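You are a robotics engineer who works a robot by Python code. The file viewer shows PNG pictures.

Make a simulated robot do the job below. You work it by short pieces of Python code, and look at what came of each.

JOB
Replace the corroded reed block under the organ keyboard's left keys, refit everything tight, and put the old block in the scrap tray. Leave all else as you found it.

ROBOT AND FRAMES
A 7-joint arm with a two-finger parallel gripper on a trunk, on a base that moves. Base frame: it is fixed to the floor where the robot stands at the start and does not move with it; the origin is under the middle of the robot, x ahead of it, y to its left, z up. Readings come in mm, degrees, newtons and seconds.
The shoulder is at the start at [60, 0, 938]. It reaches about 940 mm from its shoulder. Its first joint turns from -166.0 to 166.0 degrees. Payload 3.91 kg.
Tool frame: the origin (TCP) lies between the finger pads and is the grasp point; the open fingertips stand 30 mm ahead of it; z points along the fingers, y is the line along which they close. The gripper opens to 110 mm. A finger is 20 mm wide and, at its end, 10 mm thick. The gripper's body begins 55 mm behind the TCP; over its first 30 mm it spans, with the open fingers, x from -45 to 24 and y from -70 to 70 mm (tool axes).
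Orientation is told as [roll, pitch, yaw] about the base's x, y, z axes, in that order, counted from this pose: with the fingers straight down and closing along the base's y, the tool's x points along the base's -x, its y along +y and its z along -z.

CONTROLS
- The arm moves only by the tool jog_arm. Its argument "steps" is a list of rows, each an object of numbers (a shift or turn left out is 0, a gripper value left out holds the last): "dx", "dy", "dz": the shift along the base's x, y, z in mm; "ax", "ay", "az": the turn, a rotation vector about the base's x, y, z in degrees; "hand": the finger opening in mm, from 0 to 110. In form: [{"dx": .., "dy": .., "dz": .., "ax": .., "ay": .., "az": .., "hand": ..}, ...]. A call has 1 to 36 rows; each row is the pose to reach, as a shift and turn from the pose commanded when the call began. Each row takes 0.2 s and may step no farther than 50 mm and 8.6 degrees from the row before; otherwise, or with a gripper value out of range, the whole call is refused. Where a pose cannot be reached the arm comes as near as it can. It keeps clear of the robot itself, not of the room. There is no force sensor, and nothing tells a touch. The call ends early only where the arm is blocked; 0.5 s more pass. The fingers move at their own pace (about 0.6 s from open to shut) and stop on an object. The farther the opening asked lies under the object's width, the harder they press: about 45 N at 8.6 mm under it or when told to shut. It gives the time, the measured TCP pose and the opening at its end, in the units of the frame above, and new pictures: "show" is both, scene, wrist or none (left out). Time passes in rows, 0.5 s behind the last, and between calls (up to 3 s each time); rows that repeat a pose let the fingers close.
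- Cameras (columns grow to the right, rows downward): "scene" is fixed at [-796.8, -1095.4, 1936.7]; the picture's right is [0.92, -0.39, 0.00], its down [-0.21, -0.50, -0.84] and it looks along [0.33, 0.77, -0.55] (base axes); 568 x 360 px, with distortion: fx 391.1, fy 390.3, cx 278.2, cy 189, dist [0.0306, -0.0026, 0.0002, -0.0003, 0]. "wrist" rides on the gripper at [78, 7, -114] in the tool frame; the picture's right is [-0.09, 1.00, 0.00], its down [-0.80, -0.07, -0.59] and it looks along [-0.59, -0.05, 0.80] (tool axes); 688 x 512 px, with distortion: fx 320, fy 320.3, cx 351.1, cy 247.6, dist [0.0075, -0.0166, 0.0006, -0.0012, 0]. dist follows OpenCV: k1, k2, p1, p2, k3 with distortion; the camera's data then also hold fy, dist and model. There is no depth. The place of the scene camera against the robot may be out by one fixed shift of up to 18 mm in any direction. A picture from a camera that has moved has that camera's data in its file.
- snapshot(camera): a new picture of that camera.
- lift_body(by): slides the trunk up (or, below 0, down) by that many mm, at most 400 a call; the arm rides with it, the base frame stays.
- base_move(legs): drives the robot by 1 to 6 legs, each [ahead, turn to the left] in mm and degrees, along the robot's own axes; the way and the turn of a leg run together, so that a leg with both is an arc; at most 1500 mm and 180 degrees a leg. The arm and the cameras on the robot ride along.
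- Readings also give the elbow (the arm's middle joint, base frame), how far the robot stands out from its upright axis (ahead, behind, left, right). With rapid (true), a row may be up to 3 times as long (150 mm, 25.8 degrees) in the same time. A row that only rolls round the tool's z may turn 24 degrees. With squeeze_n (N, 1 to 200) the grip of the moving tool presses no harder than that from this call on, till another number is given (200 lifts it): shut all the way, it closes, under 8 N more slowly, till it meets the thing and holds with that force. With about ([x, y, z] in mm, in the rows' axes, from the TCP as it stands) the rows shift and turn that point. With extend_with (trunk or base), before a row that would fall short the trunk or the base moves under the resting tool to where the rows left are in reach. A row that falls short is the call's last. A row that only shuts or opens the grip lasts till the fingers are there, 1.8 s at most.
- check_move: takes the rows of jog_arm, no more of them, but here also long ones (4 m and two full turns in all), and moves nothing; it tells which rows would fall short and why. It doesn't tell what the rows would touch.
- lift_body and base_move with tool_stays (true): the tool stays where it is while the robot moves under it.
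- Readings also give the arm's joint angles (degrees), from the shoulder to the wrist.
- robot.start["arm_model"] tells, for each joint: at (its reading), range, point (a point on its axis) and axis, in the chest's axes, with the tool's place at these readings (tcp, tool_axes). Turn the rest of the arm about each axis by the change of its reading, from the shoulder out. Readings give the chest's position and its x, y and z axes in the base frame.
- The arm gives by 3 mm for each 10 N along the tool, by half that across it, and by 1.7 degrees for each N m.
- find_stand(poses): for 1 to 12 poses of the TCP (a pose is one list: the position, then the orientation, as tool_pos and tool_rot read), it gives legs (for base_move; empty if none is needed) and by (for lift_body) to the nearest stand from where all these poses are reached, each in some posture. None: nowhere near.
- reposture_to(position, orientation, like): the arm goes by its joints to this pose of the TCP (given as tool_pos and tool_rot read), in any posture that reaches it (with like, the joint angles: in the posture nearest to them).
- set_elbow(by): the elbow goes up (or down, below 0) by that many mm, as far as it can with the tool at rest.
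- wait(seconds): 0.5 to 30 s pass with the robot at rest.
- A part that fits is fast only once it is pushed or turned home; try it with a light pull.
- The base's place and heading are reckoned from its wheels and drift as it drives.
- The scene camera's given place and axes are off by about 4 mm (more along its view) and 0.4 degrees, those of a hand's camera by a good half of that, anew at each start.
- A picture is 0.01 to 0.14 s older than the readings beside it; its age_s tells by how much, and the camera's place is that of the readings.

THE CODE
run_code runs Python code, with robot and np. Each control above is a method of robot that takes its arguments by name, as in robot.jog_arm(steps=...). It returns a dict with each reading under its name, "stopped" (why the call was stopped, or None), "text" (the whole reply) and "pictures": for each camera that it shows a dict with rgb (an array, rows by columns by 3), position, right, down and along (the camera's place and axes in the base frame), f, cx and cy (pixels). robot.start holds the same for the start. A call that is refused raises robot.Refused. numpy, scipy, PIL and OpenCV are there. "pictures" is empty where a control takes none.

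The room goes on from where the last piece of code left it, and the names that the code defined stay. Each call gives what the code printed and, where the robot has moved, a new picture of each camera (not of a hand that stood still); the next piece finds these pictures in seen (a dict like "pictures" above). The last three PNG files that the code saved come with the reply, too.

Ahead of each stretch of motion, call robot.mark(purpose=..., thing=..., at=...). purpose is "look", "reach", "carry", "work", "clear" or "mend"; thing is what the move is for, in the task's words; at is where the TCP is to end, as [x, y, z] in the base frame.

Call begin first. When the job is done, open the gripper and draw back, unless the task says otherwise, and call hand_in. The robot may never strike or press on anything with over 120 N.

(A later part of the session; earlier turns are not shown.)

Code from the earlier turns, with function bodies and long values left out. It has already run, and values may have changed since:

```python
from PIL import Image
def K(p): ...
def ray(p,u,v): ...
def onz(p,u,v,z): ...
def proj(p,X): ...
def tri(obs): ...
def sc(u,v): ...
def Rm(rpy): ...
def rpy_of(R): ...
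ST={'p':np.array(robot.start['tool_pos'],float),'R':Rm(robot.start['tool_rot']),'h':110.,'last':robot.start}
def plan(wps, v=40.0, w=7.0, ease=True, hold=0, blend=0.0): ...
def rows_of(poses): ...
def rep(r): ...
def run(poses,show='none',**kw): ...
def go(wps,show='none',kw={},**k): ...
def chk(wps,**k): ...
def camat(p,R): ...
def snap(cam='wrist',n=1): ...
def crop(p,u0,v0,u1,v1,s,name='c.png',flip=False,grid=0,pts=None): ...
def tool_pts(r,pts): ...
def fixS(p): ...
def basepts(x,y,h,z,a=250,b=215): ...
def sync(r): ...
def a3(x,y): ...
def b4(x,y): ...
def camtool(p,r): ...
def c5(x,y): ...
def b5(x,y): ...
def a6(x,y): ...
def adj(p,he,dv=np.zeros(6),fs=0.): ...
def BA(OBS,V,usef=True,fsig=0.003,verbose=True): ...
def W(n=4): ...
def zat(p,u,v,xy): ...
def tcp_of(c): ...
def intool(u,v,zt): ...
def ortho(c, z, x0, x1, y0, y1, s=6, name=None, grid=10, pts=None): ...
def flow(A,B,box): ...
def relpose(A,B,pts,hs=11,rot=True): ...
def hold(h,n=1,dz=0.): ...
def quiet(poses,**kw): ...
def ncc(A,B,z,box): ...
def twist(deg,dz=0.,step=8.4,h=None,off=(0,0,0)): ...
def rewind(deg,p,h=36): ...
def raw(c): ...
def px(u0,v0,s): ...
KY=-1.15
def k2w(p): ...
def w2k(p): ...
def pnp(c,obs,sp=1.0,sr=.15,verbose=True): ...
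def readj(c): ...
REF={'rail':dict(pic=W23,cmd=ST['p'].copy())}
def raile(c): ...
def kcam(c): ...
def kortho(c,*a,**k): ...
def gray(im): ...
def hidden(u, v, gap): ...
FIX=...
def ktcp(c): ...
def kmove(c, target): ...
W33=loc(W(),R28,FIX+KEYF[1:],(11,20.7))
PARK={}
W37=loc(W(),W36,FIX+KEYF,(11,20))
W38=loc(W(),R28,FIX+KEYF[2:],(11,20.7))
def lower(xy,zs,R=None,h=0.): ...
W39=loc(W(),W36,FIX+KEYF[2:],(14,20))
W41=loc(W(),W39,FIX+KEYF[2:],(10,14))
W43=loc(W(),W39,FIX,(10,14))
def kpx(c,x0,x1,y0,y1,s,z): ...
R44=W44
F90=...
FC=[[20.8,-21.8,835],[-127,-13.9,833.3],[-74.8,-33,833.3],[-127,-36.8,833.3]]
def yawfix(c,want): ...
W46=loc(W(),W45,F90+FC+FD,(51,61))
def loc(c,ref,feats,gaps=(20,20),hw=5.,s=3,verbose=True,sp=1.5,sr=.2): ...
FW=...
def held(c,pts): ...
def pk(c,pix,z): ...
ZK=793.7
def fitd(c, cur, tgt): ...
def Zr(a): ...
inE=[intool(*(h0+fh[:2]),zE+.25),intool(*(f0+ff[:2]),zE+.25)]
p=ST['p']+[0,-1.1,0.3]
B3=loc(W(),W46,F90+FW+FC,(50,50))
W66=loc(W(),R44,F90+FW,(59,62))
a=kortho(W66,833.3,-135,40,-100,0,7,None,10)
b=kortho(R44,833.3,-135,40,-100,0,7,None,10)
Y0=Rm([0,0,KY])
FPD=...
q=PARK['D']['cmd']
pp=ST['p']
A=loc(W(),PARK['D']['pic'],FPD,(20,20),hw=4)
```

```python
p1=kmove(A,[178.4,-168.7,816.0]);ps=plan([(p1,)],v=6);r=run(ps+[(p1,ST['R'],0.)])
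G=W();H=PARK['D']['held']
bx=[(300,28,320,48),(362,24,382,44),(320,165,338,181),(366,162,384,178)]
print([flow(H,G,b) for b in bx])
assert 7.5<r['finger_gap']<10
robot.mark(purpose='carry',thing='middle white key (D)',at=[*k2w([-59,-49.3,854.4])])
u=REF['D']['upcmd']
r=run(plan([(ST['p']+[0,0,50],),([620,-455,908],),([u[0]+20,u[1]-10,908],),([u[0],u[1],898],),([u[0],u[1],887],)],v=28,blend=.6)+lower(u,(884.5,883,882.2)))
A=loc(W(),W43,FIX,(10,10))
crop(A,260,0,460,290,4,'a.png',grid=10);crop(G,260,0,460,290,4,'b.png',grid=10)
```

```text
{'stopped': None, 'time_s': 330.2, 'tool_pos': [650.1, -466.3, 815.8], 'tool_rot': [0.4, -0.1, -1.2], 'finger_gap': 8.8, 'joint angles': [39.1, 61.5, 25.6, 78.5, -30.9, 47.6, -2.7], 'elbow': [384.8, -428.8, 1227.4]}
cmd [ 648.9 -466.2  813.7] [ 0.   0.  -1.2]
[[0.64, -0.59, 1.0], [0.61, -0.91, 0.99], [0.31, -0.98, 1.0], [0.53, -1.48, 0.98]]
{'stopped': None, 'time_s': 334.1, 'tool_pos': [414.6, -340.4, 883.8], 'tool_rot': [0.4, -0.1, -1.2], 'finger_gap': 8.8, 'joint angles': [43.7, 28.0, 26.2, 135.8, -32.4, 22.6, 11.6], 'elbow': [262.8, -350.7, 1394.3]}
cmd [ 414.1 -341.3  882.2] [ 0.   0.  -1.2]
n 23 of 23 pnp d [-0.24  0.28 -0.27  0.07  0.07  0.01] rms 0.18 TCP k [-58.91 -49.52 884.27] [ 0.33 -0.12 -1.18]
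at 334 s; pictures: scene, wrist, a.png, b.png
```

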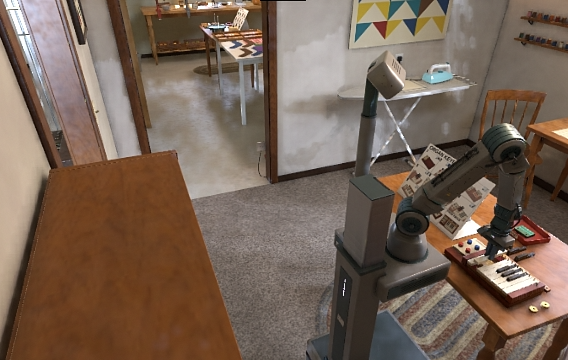

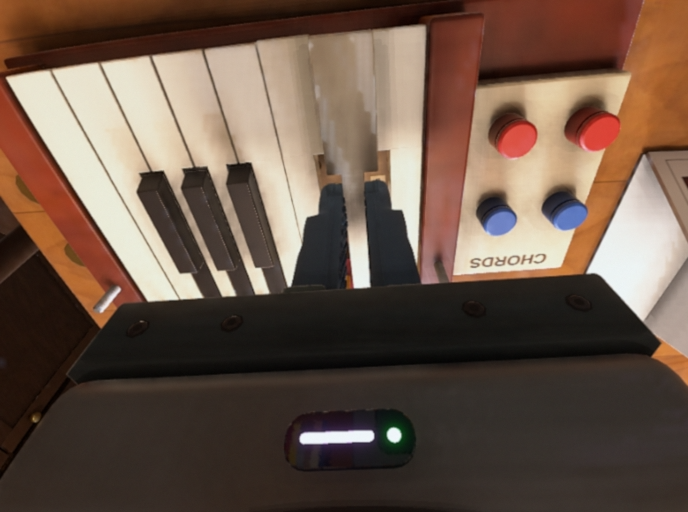

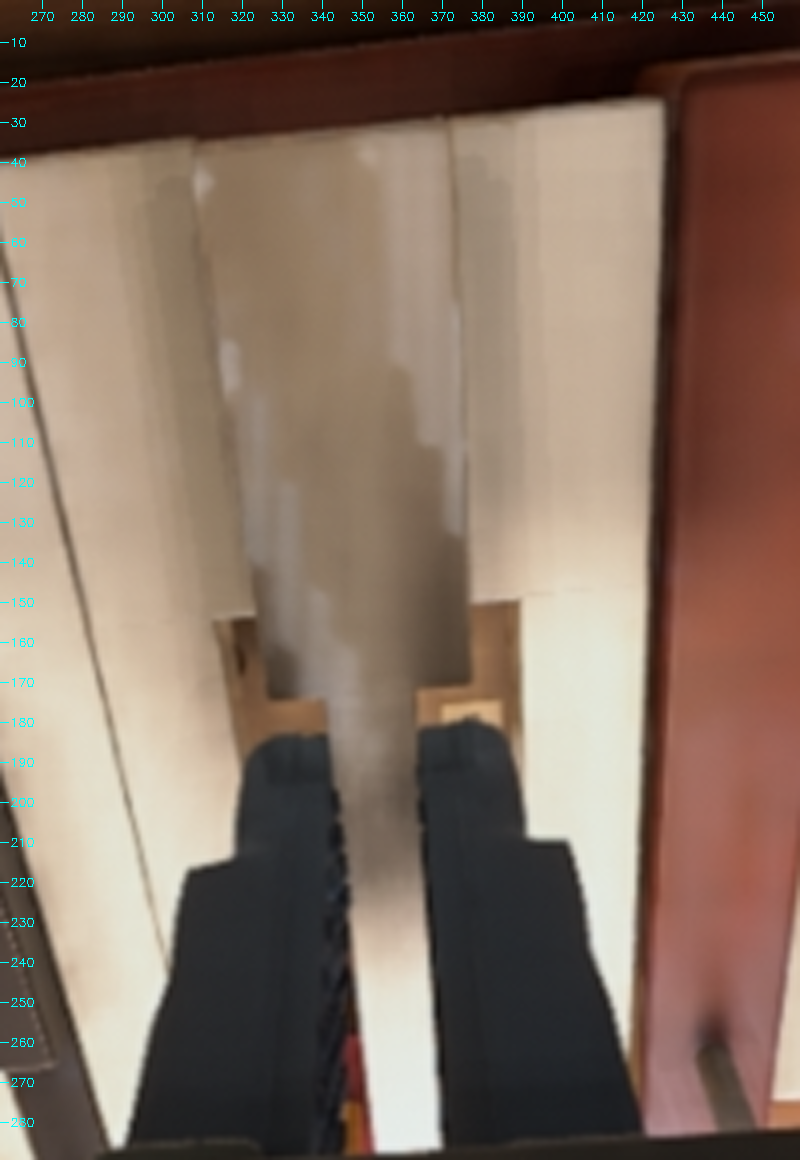

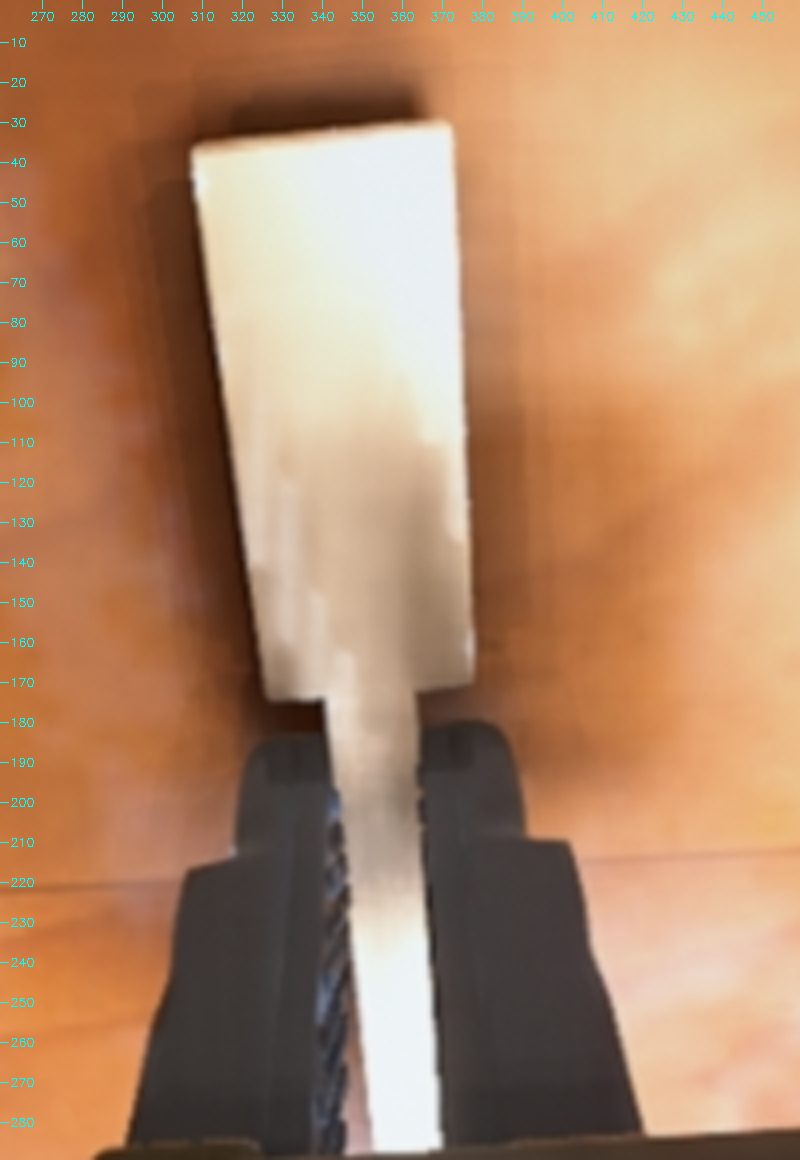

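```python
zD=854.37-833.3
fm=np.array([339.5,33.5]);sm=np.array([351.7,173.3])
def dline(fm,sm,z):
    a=intool(*fm,z);b=intool(*sm,z);e=(b-a)/np.linalg.norm(b-a);return [b+e*95.6+[0,0,13],a]
ref=dline(fm,sm,zD);inD=dline(fm+[.62,-.75],sm+[.42,-1.2],zD+.2)
tgtD=held(W41,ref)+[[-.3,.3,0],[-.3,.3,0]]
d,a=fitd(A,held(A,inD),tgtD)
p=ST['p']+d*[.6,1,0]
r=go([(p-[0,0,1.5],Zr(a)),(p-[0,0,10.5],)],v=2)
B=loc(W(),W43,FIX,(10,10));print([flow(A,B,b) for b in bx[2:]],held(B,inD))
```

```text
now [[18.56, -49.68, 850.16], [-127.45, -48.88, 862.85]] want [[19.39, -50.04, 820.57], [-126.9, -48.91, 833.05]] -> d [ 0.69 -0.18] yaw -0.13
{'stopped': None, 'time_s': 335.8, 'tool_pos': [415.9, -341.6, 873.4], 'tool_rot': [0.4, -0.2, -1.2], 'finger_gap': 8.8, 'joint angles': [41.8, 29.5, 24.0, 135.8, -34.0, 20.8, 13.1], 'elbow': [275.1, -353.4, 1388.3]}
cmd [ 414.5 -341.5  871.7] [ 0.   0.  -1.3]
n 19 of 21 pnp d [-0.46 -0.85  1.16  0.05 -0.14  0.04] rms 0.26 TCP k [-58.51 -49.7  873.49] [ 0.31 -0.25 -1.2 ]
[[-1.96, 2.86, 0.64], [12.17, -17.0, 0.46]] [[  19.   -49.9  839.6]
 [-127.   -49.   851.9]]
at 336 s; pictures: scene, wrist
```

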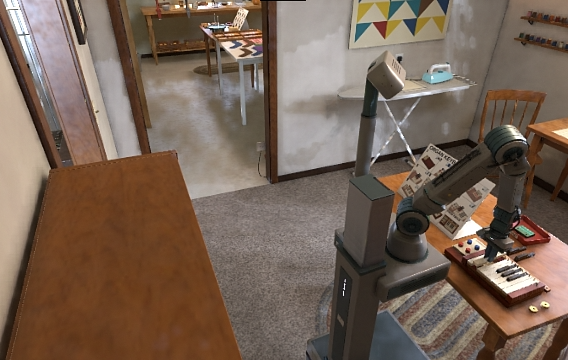

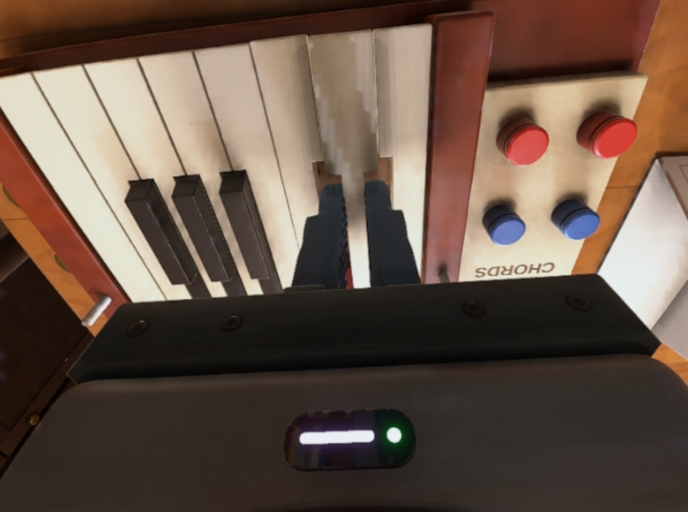

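```python
cs=[(307.5,36.2),(372.2,30.2),(325.8,174.3),(377.5,170.3)]
crop(A,295,20,395,290,5,'a.png',pts=cs);crop(B,295,20,395,290,5,'b.png',pts=cs)
Image.fromarray(np.hstack([np.array(Image.open('a.png')),np.array(Image.open('b.png'))])).save('c.png')
import os;os.remove('a.png');os.remove('b.png')
```

```text
at 336 s; pictures: c.png
```

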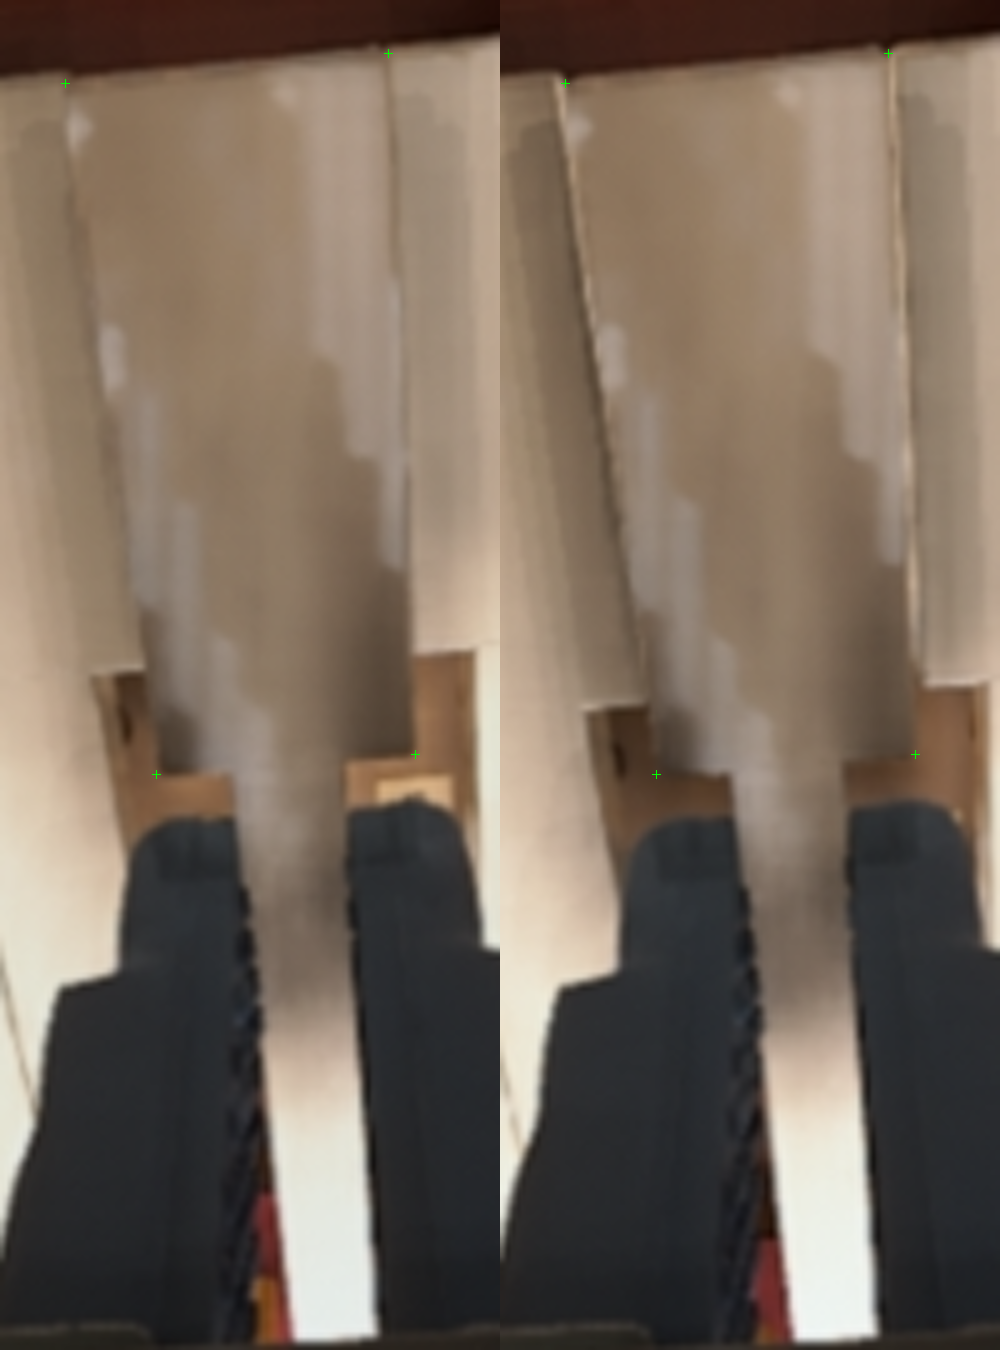

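```python
robot.mark(purpose='work',thing='middle white key (D)',at=[*k2w([-58.4,-49.5,854.5])])
p=ST['p']+[0,0.1,0]
r=go([([p[0],p[1],851.0],)],v=3)
B2=loc(W(),W41,FIX,(10,10));print(held(B2,inD))
crop(B2,280,10,420,290,4.5,'a.png',pts=cs)
```

```text
{'stopped': None, 'time_s': 337.8, 'tool_pos': [415.9, -340.9, 855.2], 'tool_rot': [-0.1, 0.1, -1.7], 'finger_gap': 8.8, 'joint angles': [37.8, 32.0, 19.7, 135.6, -36.6, 17.8, 16.2], 'elbow': [292.8, -353.6, 1378.6]}
cmd [ 414.5 -341.4  851. ] [ 0.   0.  -1.3]
n 13 of 14 pnp d [-0.97 -0.67 -0.93 -0.   -0.07  0.07] rms 0.15 TCP k [-58.29 -48.98 855.08] [-0.08 -0.14 -1.53]
[[  19.2  -49.9  821. ]
 [-126.8  -48.1  833.6]]
at 338 s; pictures: scene, wrist, a.png
```

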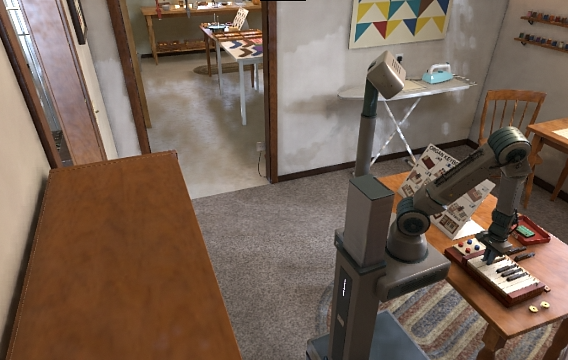

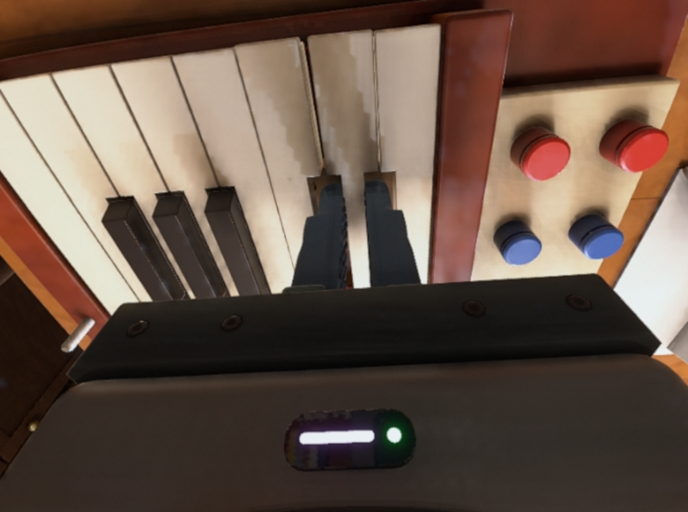

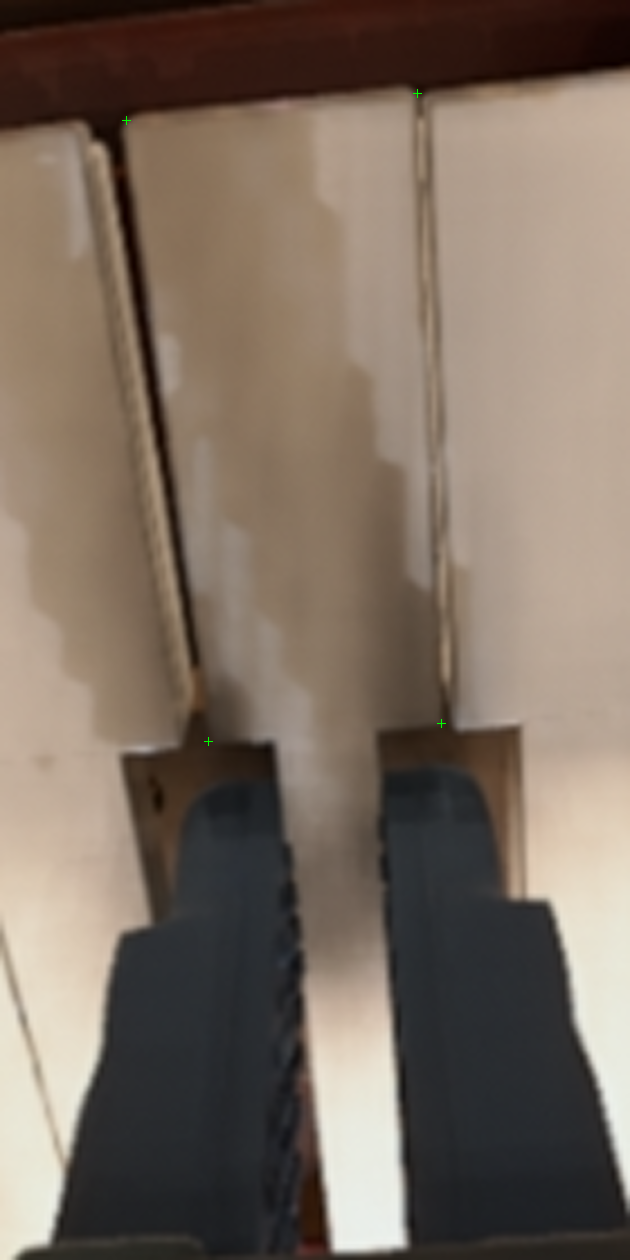

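```python
p=ST['p']+[0,-0.6,2.0]
r=go([(p,Zr(.2))],v=1,ease=False)
B3=loc(W(2),W41,FIX,(10,10));print(held(B3,inD))
robot.mark(purpose='clear',thing='middle white key (D)',at=[*k2w([-58.4,-49.5,895])])
quiet(hold(12.5,2))
r=go([(p+[0,0,17],)],v=7)
W67=loc(W(),W39,FIX,(13,14))
a=kortho(W67,833.3,-135,10,-100,0,7,None,10);b=kortho(W39,833.3,-135,10,-100,0,7,None,10)
Image.fromarray(np.hstack([a,b])).save('a.png')
```

```text
{'stopped': None, 'time_s': 338.5, 'tool_pos': [415.8, -340.9, 855.2], 'tool_rot': [-0.1, 0.1, -1.7], 'finger_gap': 8.8, 'joint angles': [37.8, 31.9, 19.7, 135.6, -36.5, 17.8, 16.1], 'elbow': [292.8, -353.6, 1378.6]}
cmd [ 414.5 -342.   853. ] [ 0.   0.  -1.1]
n 14 of 14 pnp d [-0.88 -0.68 -0.9  -0.04 -0.06  0.05] rms 0.25 TCP k [-58.3  -48.91 855.11] [-0.13 -0.13 -1.55]
[[  19.2  -49.8  821. ]
 [-126.8  -48.   833.7]]
{'stopped': None, 'time_s': 340.7, 'tool_pos': [414.4, -340.4, 870.9], 'tool_rot': [0.0, -0.1, -1.1], 'finger_gap': 12.7, 'joint angles': [40.8, 29.6, 23.0, 135.8, -34.3, 20.4, 13.4], 'elbow': [275.6, -349.5, 1389.8]}
cmd [ 414.5 -342.   870. ] [ 0.   0.  -1.1]
n 15 of 16 pnp d [ 0.13 -0.01 -0.6   0.04  0.02  0.14] rms 0.27 TCP k [-58.67 -50.02 871.48] [ 0.   -0.12 -1.  ]
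at 341 s; pictures: scene, wrist, a.png
```

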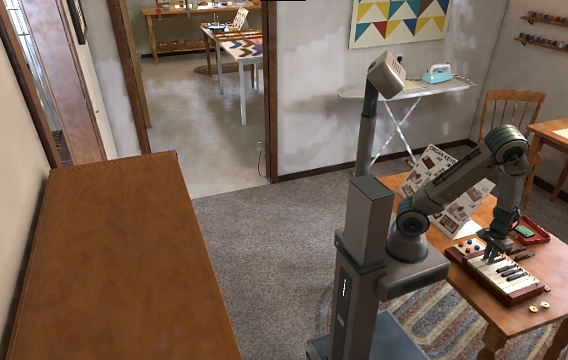

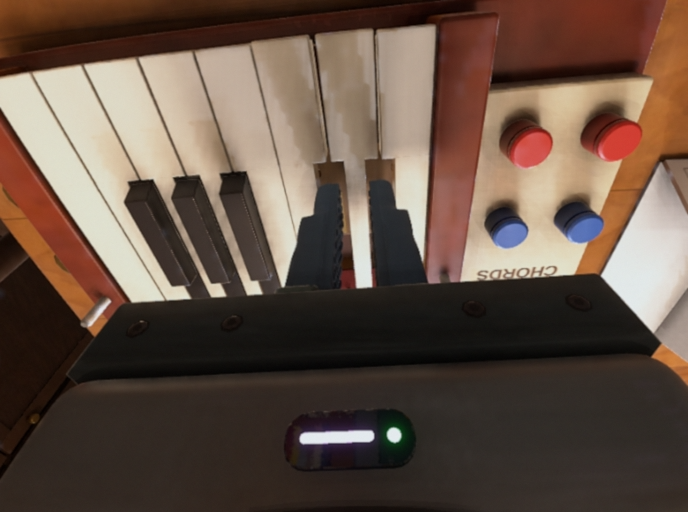

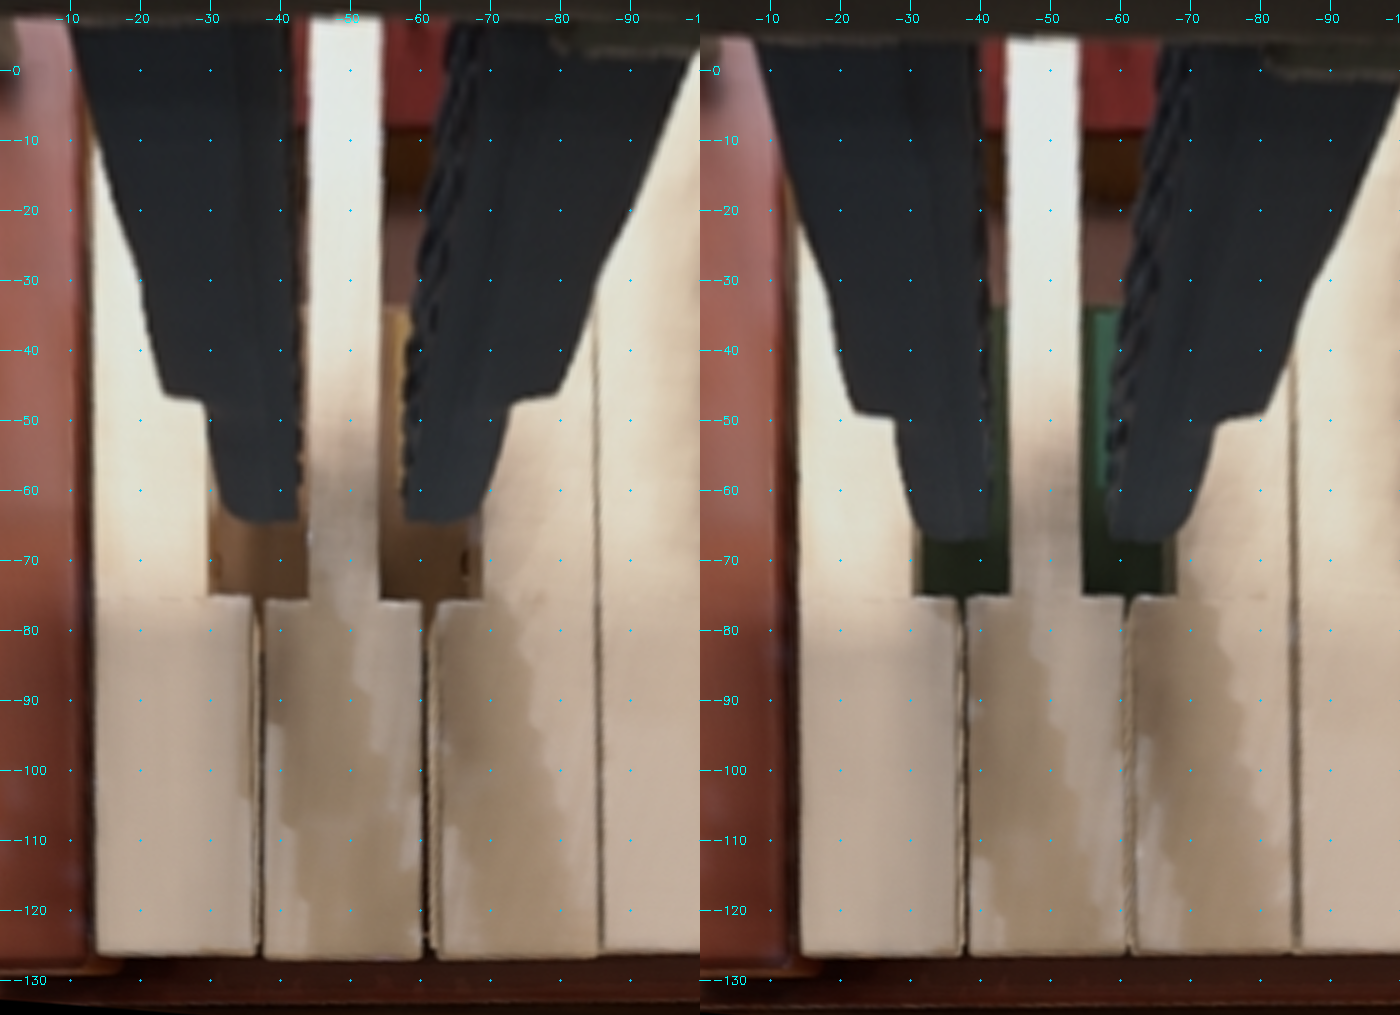

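```python
FPB=pk(PARK['D#']['pic'],[(361,271),(333,114),(358,112),(346,232),(368,231),(436,106),(463,103),(430,226),(450,225)],803.8);FPB[0]=pk(PARK['D#']['pic'],[(361,271)],ZK)[0]
FPB+=pk(PARK['D#']['pic'],[(490,20),(520,45)],ZK)
robot.mark(purpose='reach',thing='second black key (D sharp)',at=[623,-352,827])
q=PARK['D#']['cmd'];pp=ST['p']
r=go([([pp[0]+3,pp[1],895],Y0),([600,-352,898],None,20),([q[0],q[1],872],),([q[0],q[1],843],)],v=32,blend=.6)
A=loc(W(),PARK['D#']['pic'],FPB,(20,20),hw=3.5)
print('ref',ktcp(PARK['D#']['pic']),rpy_of(tcp_of(PARK['D#']['pic'])[1]))
```

```text
{'stopped': None, 'time_s': 343.3, 'tool_pos': [623.1, -350.4, 845.8], 'tool_rot': [-0.1, 0.0, -1.1], 'finger_gap': 20.5, 'joint angles': [32.2, 51.6, 26.5, 95.3, -32.1, 41.5, 11.6], 'elbow': [381.8, -377.3, 1281.4]}
cmd [ 622. -352.  843.] [ 0.   0.  -1.2]
n 8 of 8 pnp d [ 1.48 -1.22  0.88 -0.03 -0.01 -0.  ] rms 0.17 TCP k [149.99 -54.21 846.17] [-0.19 -0.14 -1.08]
ref [150.  -55.5 826.4] [-0.2 -0.3 -1.4]
at 343 s; pictures: scene, wrist
```

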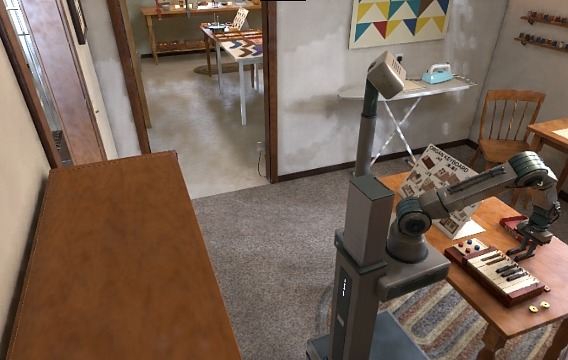

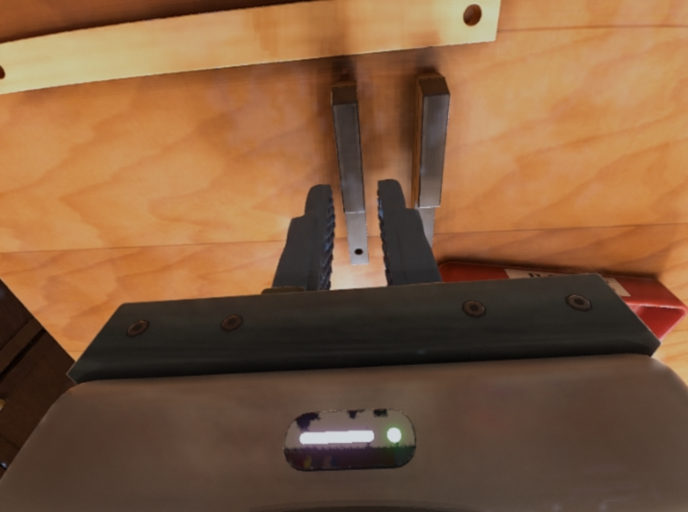

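```python
p1=kmove(A,[149.8,-55.0,827.2]);R1=Zr(-.25);ps=plan([(p1,R1)],v=6);r=run(ps+[(p1,R1,0.)])
G=W();H=PARK['D#']['held']
bb=[(326,104,344,124),(350,102,366,122),(354,263,370,279)]
print([flow(H,G,b) for b in bb])
assert 9.5<r['finger_gap']<12
robot.mark(purpose='carry',thing='second black key (D sharp)',at=[*k2w([-27.5,-61,866.5])])
u=REF['D#']['upcmd']+[0,.2,0]
r=run(plan([(ST['p']+[0,0,50],),([595,-352,918],),([u[0]+20,u[1],918],),([u[0],u[1],909],),([u[0],u[1],899],)],v=28,blend=.6)+lower(u,(896.5,895,894.2)))
A=loc(W(),W38,FIX,(11,11));fh=flow(W38,A,bb[2]);print(fh)
cs=[(331.7,113.7),(360,112),(361.4,270.4),(353.5,283.3)]
crop(A,300,60,420,290,5,'a.png',pts=cs);crop(W38,300,60,420,290,5,'b.png',pts=cs)
```

```text
{'stopped': None, 'time_s': 345.0, 'tool_pos': [622.4, -351.7, 824.1], 'tool_rot': [0.0, -0.1, -1.6], 'finger_gap': 10.7, 'joint angles': [31.5, 53.4, 25.1, 95.1, -32.8, 39.4, 12.4], 'elbow': [383.6, -379.5, 1277.4]}
cmd [ 621.8 -352.8  824. ] [ 0.   0.  -1.4]
[[-0.65, 4.21, 0.91], [-0.2, 4.36, 0.97], [0.22, 2.69, 0.99]]
{'stopped': None, 'time_s': 348.3, 'tool_pos': [446.3, -352.2, 894.5], 'tool_rot': [0.0, -0.1, -1.6], 'finger_gap': 10.7, 'joint angles': [44.4, 29.2, 27.8, 129.8, -30.0, 27.6, 9.3], 'elbow': [271.9, -357.0, 1391.2]}
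cmd [ 445.  -353.5  894.2] [ 0.   0.  -1.4]
n 25 of 26 pnp d [-0.8  -0.14  0.06 -0.1  -0.11 -0.1 ] rms 0.2 TCP k [-27.58 -60.48 895.59] [-0.23 -0.35 -1.73]
[-0.02, 2.61, 1.0]
at 348 s; pictures: scene, wrist, a.png, b.png
```

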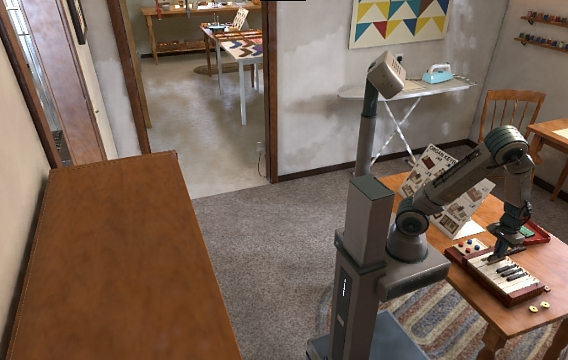

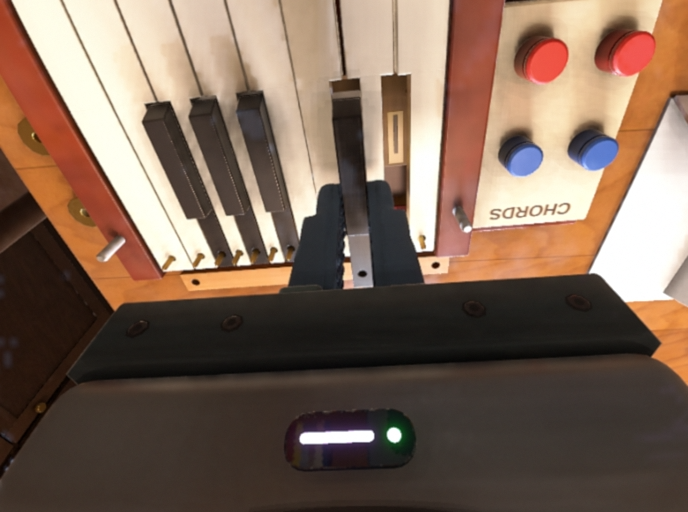

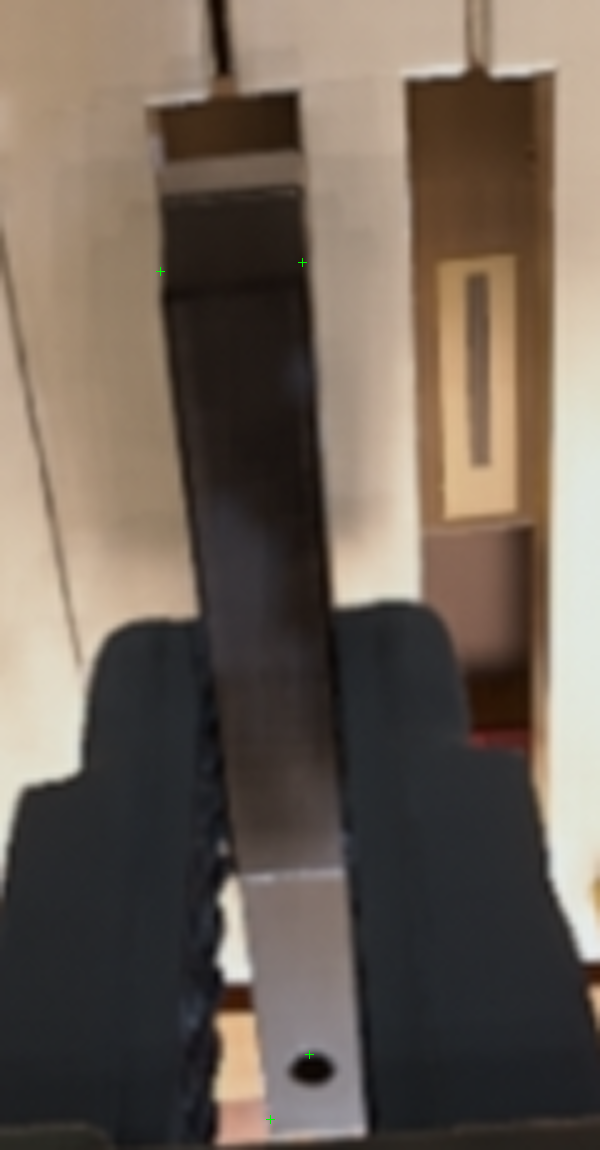

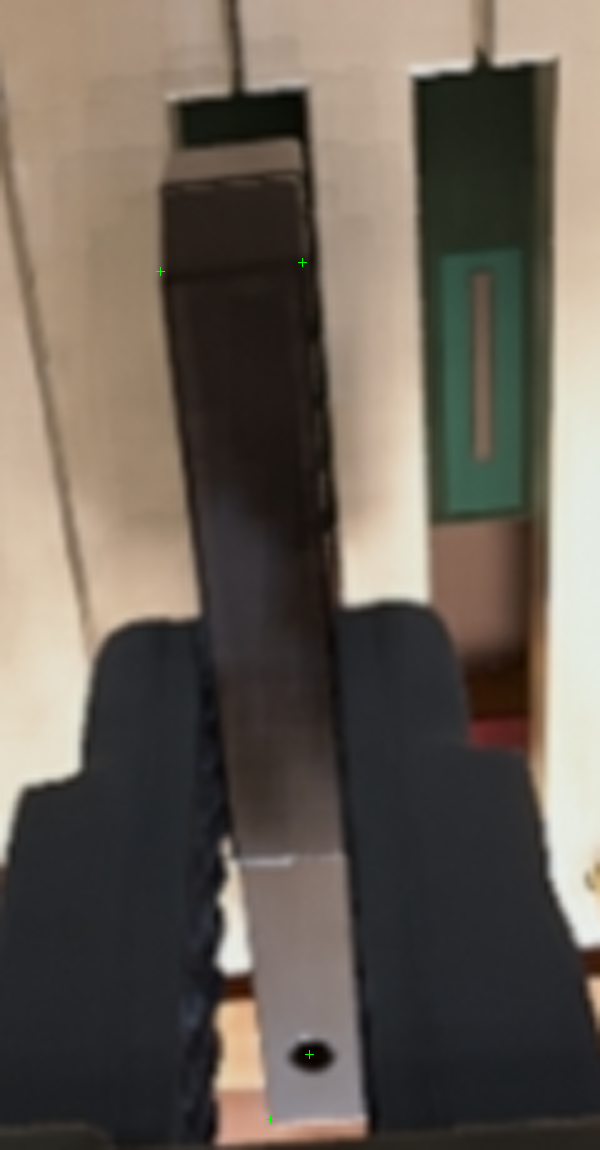

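```python
p=kmove(A,[-28.2,-61.0,0]);p[2]=ST['p'][2]
r=go([(p-[0,0,1.5],Zr(.3)),(p-[0,0,11],)],v=2)
B=loc(W(),W38,FIX,(11,11));print(flow(A,B,(354,265,370,281)))
crop(B,300,60,420,290,5,'a.png',pts=cs)
```

```text
{'stopped': None, 'time_s': 350.2, 'tool_pos': [445.8, -353.8, 885.3], 'tool_rot': [-0.2, -0.1, -1.2], 'finger_gap': 10.7, 'joint angles': [44.2, 31.0, 27.5, 130.0, -33.3, 26.2, 11.6], 'elbow': [274.9, -366.2, 1383.0]}
cmd [ 444.4 -354.   883.2] [ 0.   0.  -1.1]
n 23 of 26 pnp d [-0.1  -0.3  -1.04 -0.21 -0.1  -0.17] rms 0.26 TCP k [-27.73 -60.78 884.48] [-0.24 -0.41 -1.23]
[-0.13, 0.01, 1.0]
at 350 s; pictures: scene, wrist, a.png
```

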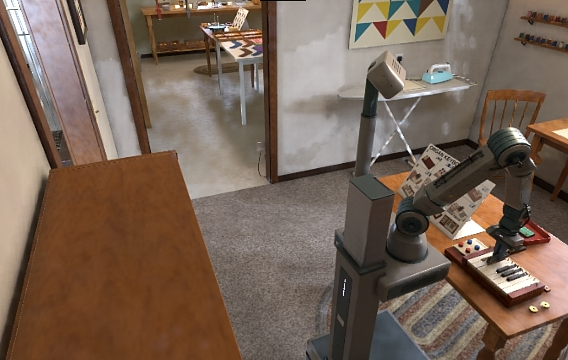

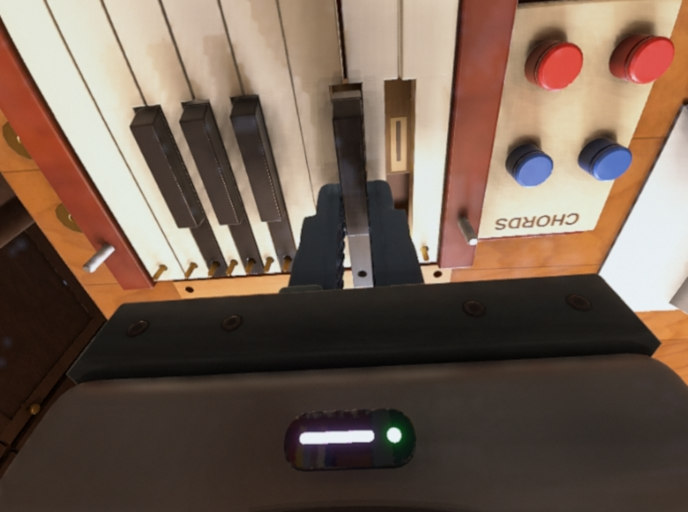

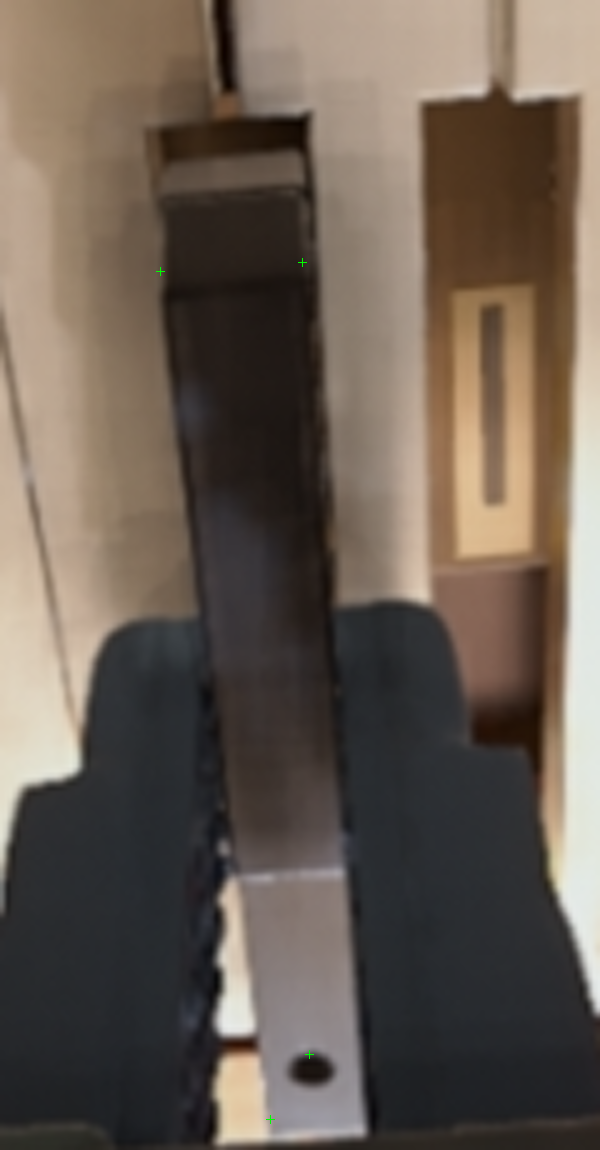

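```python
robot.mark(purpose='work',thing='second black key (D sharp)',at=[*k2w([-27.9,-61.1,865])])
p=ST['p']+[-.1,-0.4,0]
r=go([([p[0],p[1],880],),([p[0],p[1],861.8],)],v=3.2)
B2=loc(W(),W37,FIX,(11,11));print(flow(B,B2,(346,226,368,242)))
crop(B2,300,60,420,290,5,'a.png',pts=cs);crop(W37,300,60,420,290,5,'b.png',pts=cs)
```

```text
{'stopped': None, 'time_s': 352.2, 'tool_pos': [445.7, -353.8, 864.6], 'tool_rot': [0.0, -0.4, -1.0], 'finger_gap': 10.7, 'joint angles': [41.7, 33.6, 24.3, 130.0, -35.7, 23.1, 13.6], 'elbow': [290.9, -369.3, 1372.8]}
cmd [ 444.3 -354.4  861.8] [ 0.   0.  -1.1]
n 18 of 18 pnp d [ 0.98 -0.29 -1.2  -0.03 -0.19 -0.19] rms 0.19 TCP k [-27.83 -61.73 864.48] [-0.13 -0.68 -1.05]
[-1.08, 0.05, 0.98]
at 352 s; pictures: scene, wrist, a.png, b.png
```

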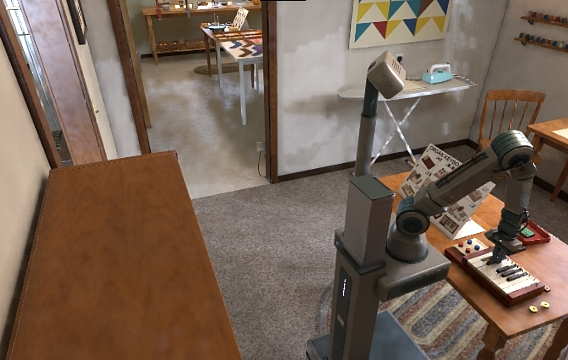

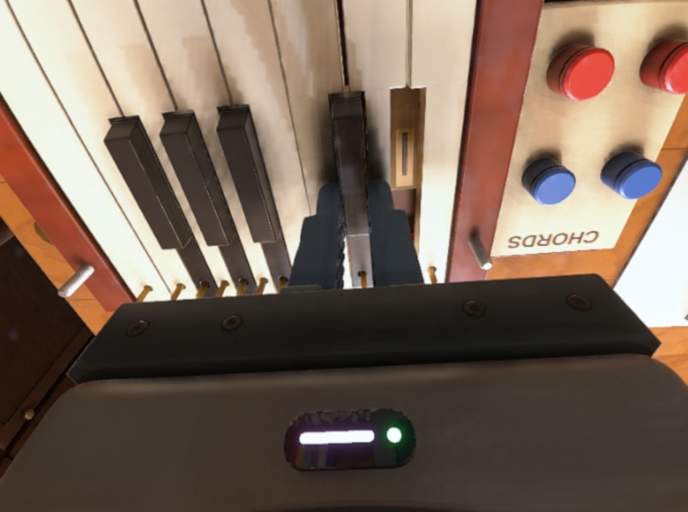

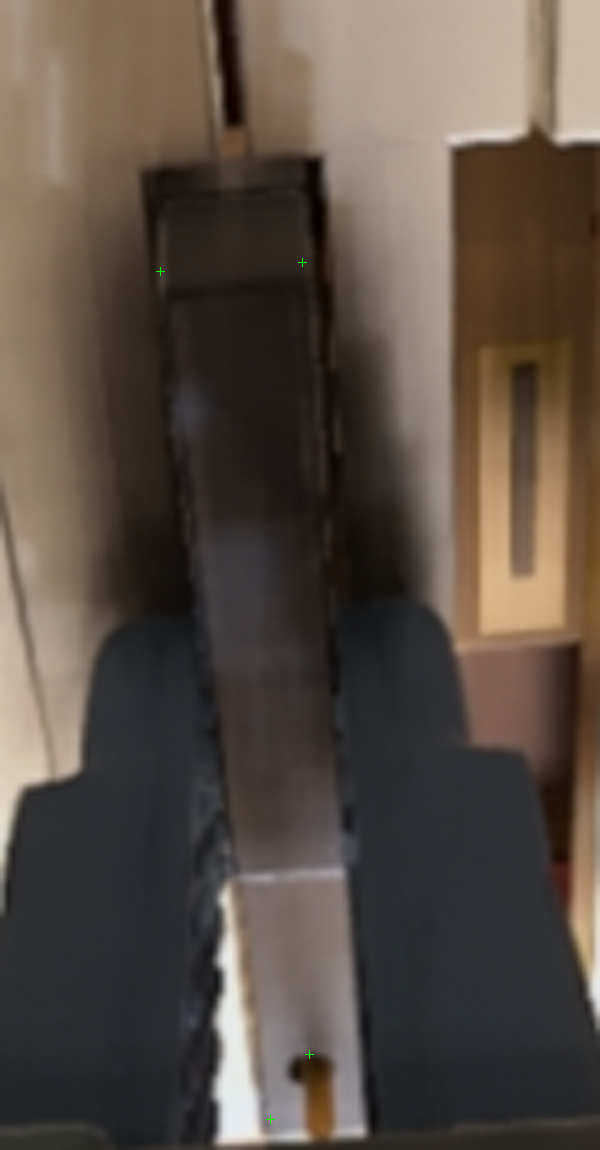

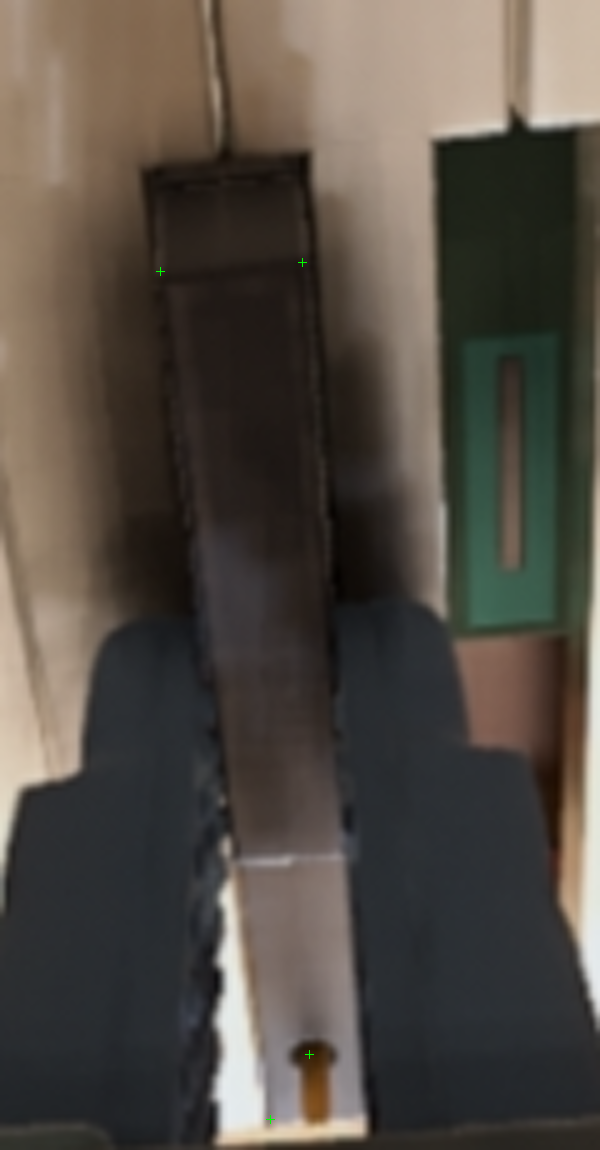

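```python
robot.mark(purpose='clear',thing='second black key (D sharp)',at=[*k2w([-27.9,-61.1,897])])
pp=np.array([p[0],p[1]+.3,863.5])
quiet([(pp,ST['R'],0.),(pp,ST['R'],19.),(pp,ST['R'],19.)])
PC=PARK['C#']['pic']
FPB=pk(PC,[(362,273.5)],ZK)+pk(PC,[(334,118),(361,117),(348,235),(369,234)],803.8)+pk(PC,[(383,28),(412,55)],ZK)+pk(PC,[(668,165)],781)
robot.mark(purpose='reach',thing='first black key (C sharp)',at=[623,-312,826])
q=PARK['C#']['cmd']
r=go([([pp[0],pp[1],885],),([pp[0]+25,pp[1]+6,900],),([600,-315,898],Y0,20),([q[0],q[1],872],),([q[0],q[1],843],)],v=32,blend=.6)
A=loc(W(),PC,FPB,(20,20),hw=3.5)
print('ref',ktcp(PC),rpy_of(tcp_of(PC)[1]))
```

```text
{'stopped': None, 'time_s': 355.5, 'tool_pos': [622.7, -311.9, 844.6], 'tool_rot': [0.0, -0.2, -1.5], 'finger_gap': 18.7, 'joint angles': [28.3, 50.7, 26.1, 97.0, -31.7, 40.3, 15.8], 'elbow': [389.5, -357.1, 1287.5]}
cmd [ 622. -312.  843.] [ 0.   0.  -1.2]
n 8 of 8 pnp d [-0.42  0.64 -1.12 -0.03 -0.01  0.11] rms 0.3 TCP k [148.21 -14.64 845.43] [ 0.13 -0.21 -1.26]
ref [148.  -15.2 824.3] [-0.1 -0.1 -1.3]
at 355 s; pictures: scene, wrist
```

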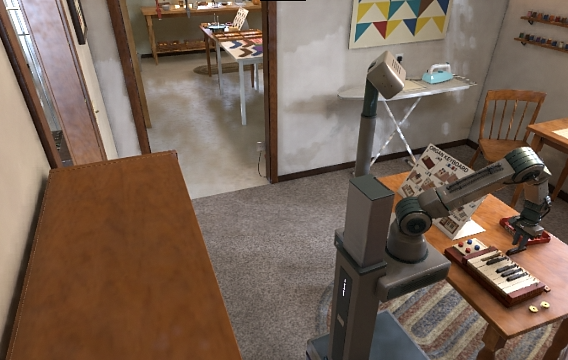

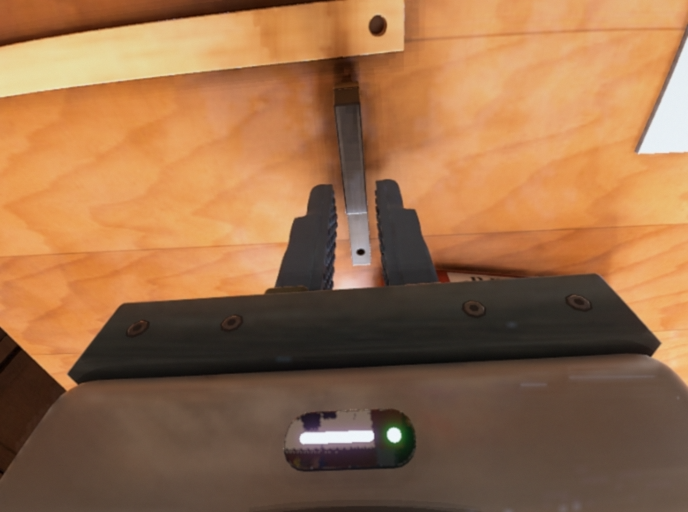

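```python
p1=kmove(A,[148.4,-14.7,827.4]);ps=plan([(p1,)],v=6);r=run(ps+[(p1,ST['R'],0.)])
G=W();H=PARK['C#']['held']
bb=[(326,106,344,126),(350,104,366,124),(354,264,370,280)]
print([flow(H,G,b) for b in bb])
assert 9.5<r['finger_gap']<12
robot.mark(purpose='carry',thing='first black key (C sharp)',at=[*k2w([-27.6,-37.2,865.7])])
u=REF['C#']['upcmd']+[0,.2,0]
r=run(plan([(ST['p']+[0,0,50],),([595,-315,918],),([u[0]+20,u[1]+1,918],),([u[0],u[1],909],),([u[0],u[1],899],)],v=28,blend=.6)+lower(u,(896.5,895,893.8)))
A=loc(W(),W33,FIX,(11,11));fh=flow(W33,A,bb[2]);print(fh)
cs=[(332.5,116.2),(360,114),(361.6,271.8),(353.5,284.3)]
crop(A,300,60,420,290,5,'a.png',pts=cs);crop(W33,300,60,420,290,5,'b.png',pts=cs)
```

```text
{'stopped': None, 'time_s': 357.2, 'tool_pos': [620.6, -311.3, 827.2], 'tool_rot': [0.0, -0.3, -1.5], 'finger_gap': 10.7, 'joint angles': [27.4, 52.5, 24.8, 97.1, -32.5, 38.1, 16.5], 'elbow': [393.4, -354.3, 1279.3]}
cmd [ 622.2 -312.1  825. ] [ 0.   0.  -1.2]
[[0.46, 3.47, 0.95], [-0.33, 3.55, 0.98], [0.01, 0.88, 1.0]]
{'stopped': None, 'time_s': 360.5, 'tool_pos': [444.8, -329.1, 895.1], 'tool_rot': [0.0, -0.3, -1.5], 'finger_gap': 10.7, 'joint angles': [42.0, 28.8, 28.5, 131.3, -30.8, 26.7, 13.0], 'elbow': [272.7, -350.3, 1391.7]}
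cmd [ 445.2 -330.1  893.8] [ 0.   0.  -1.2]
n 29 of 29 pnp d [-0.38 -0.61 -1.01 -0.12 -0.11 -0.1 ] rms 0.16 TCP k [-28.58 -37.77 895.43] [ 0.04 -0.52 -1.4 ]
[-0.04, 0.81, 0.99]
at 361 s; pictures: scene, wrist, a.png, b.png
```

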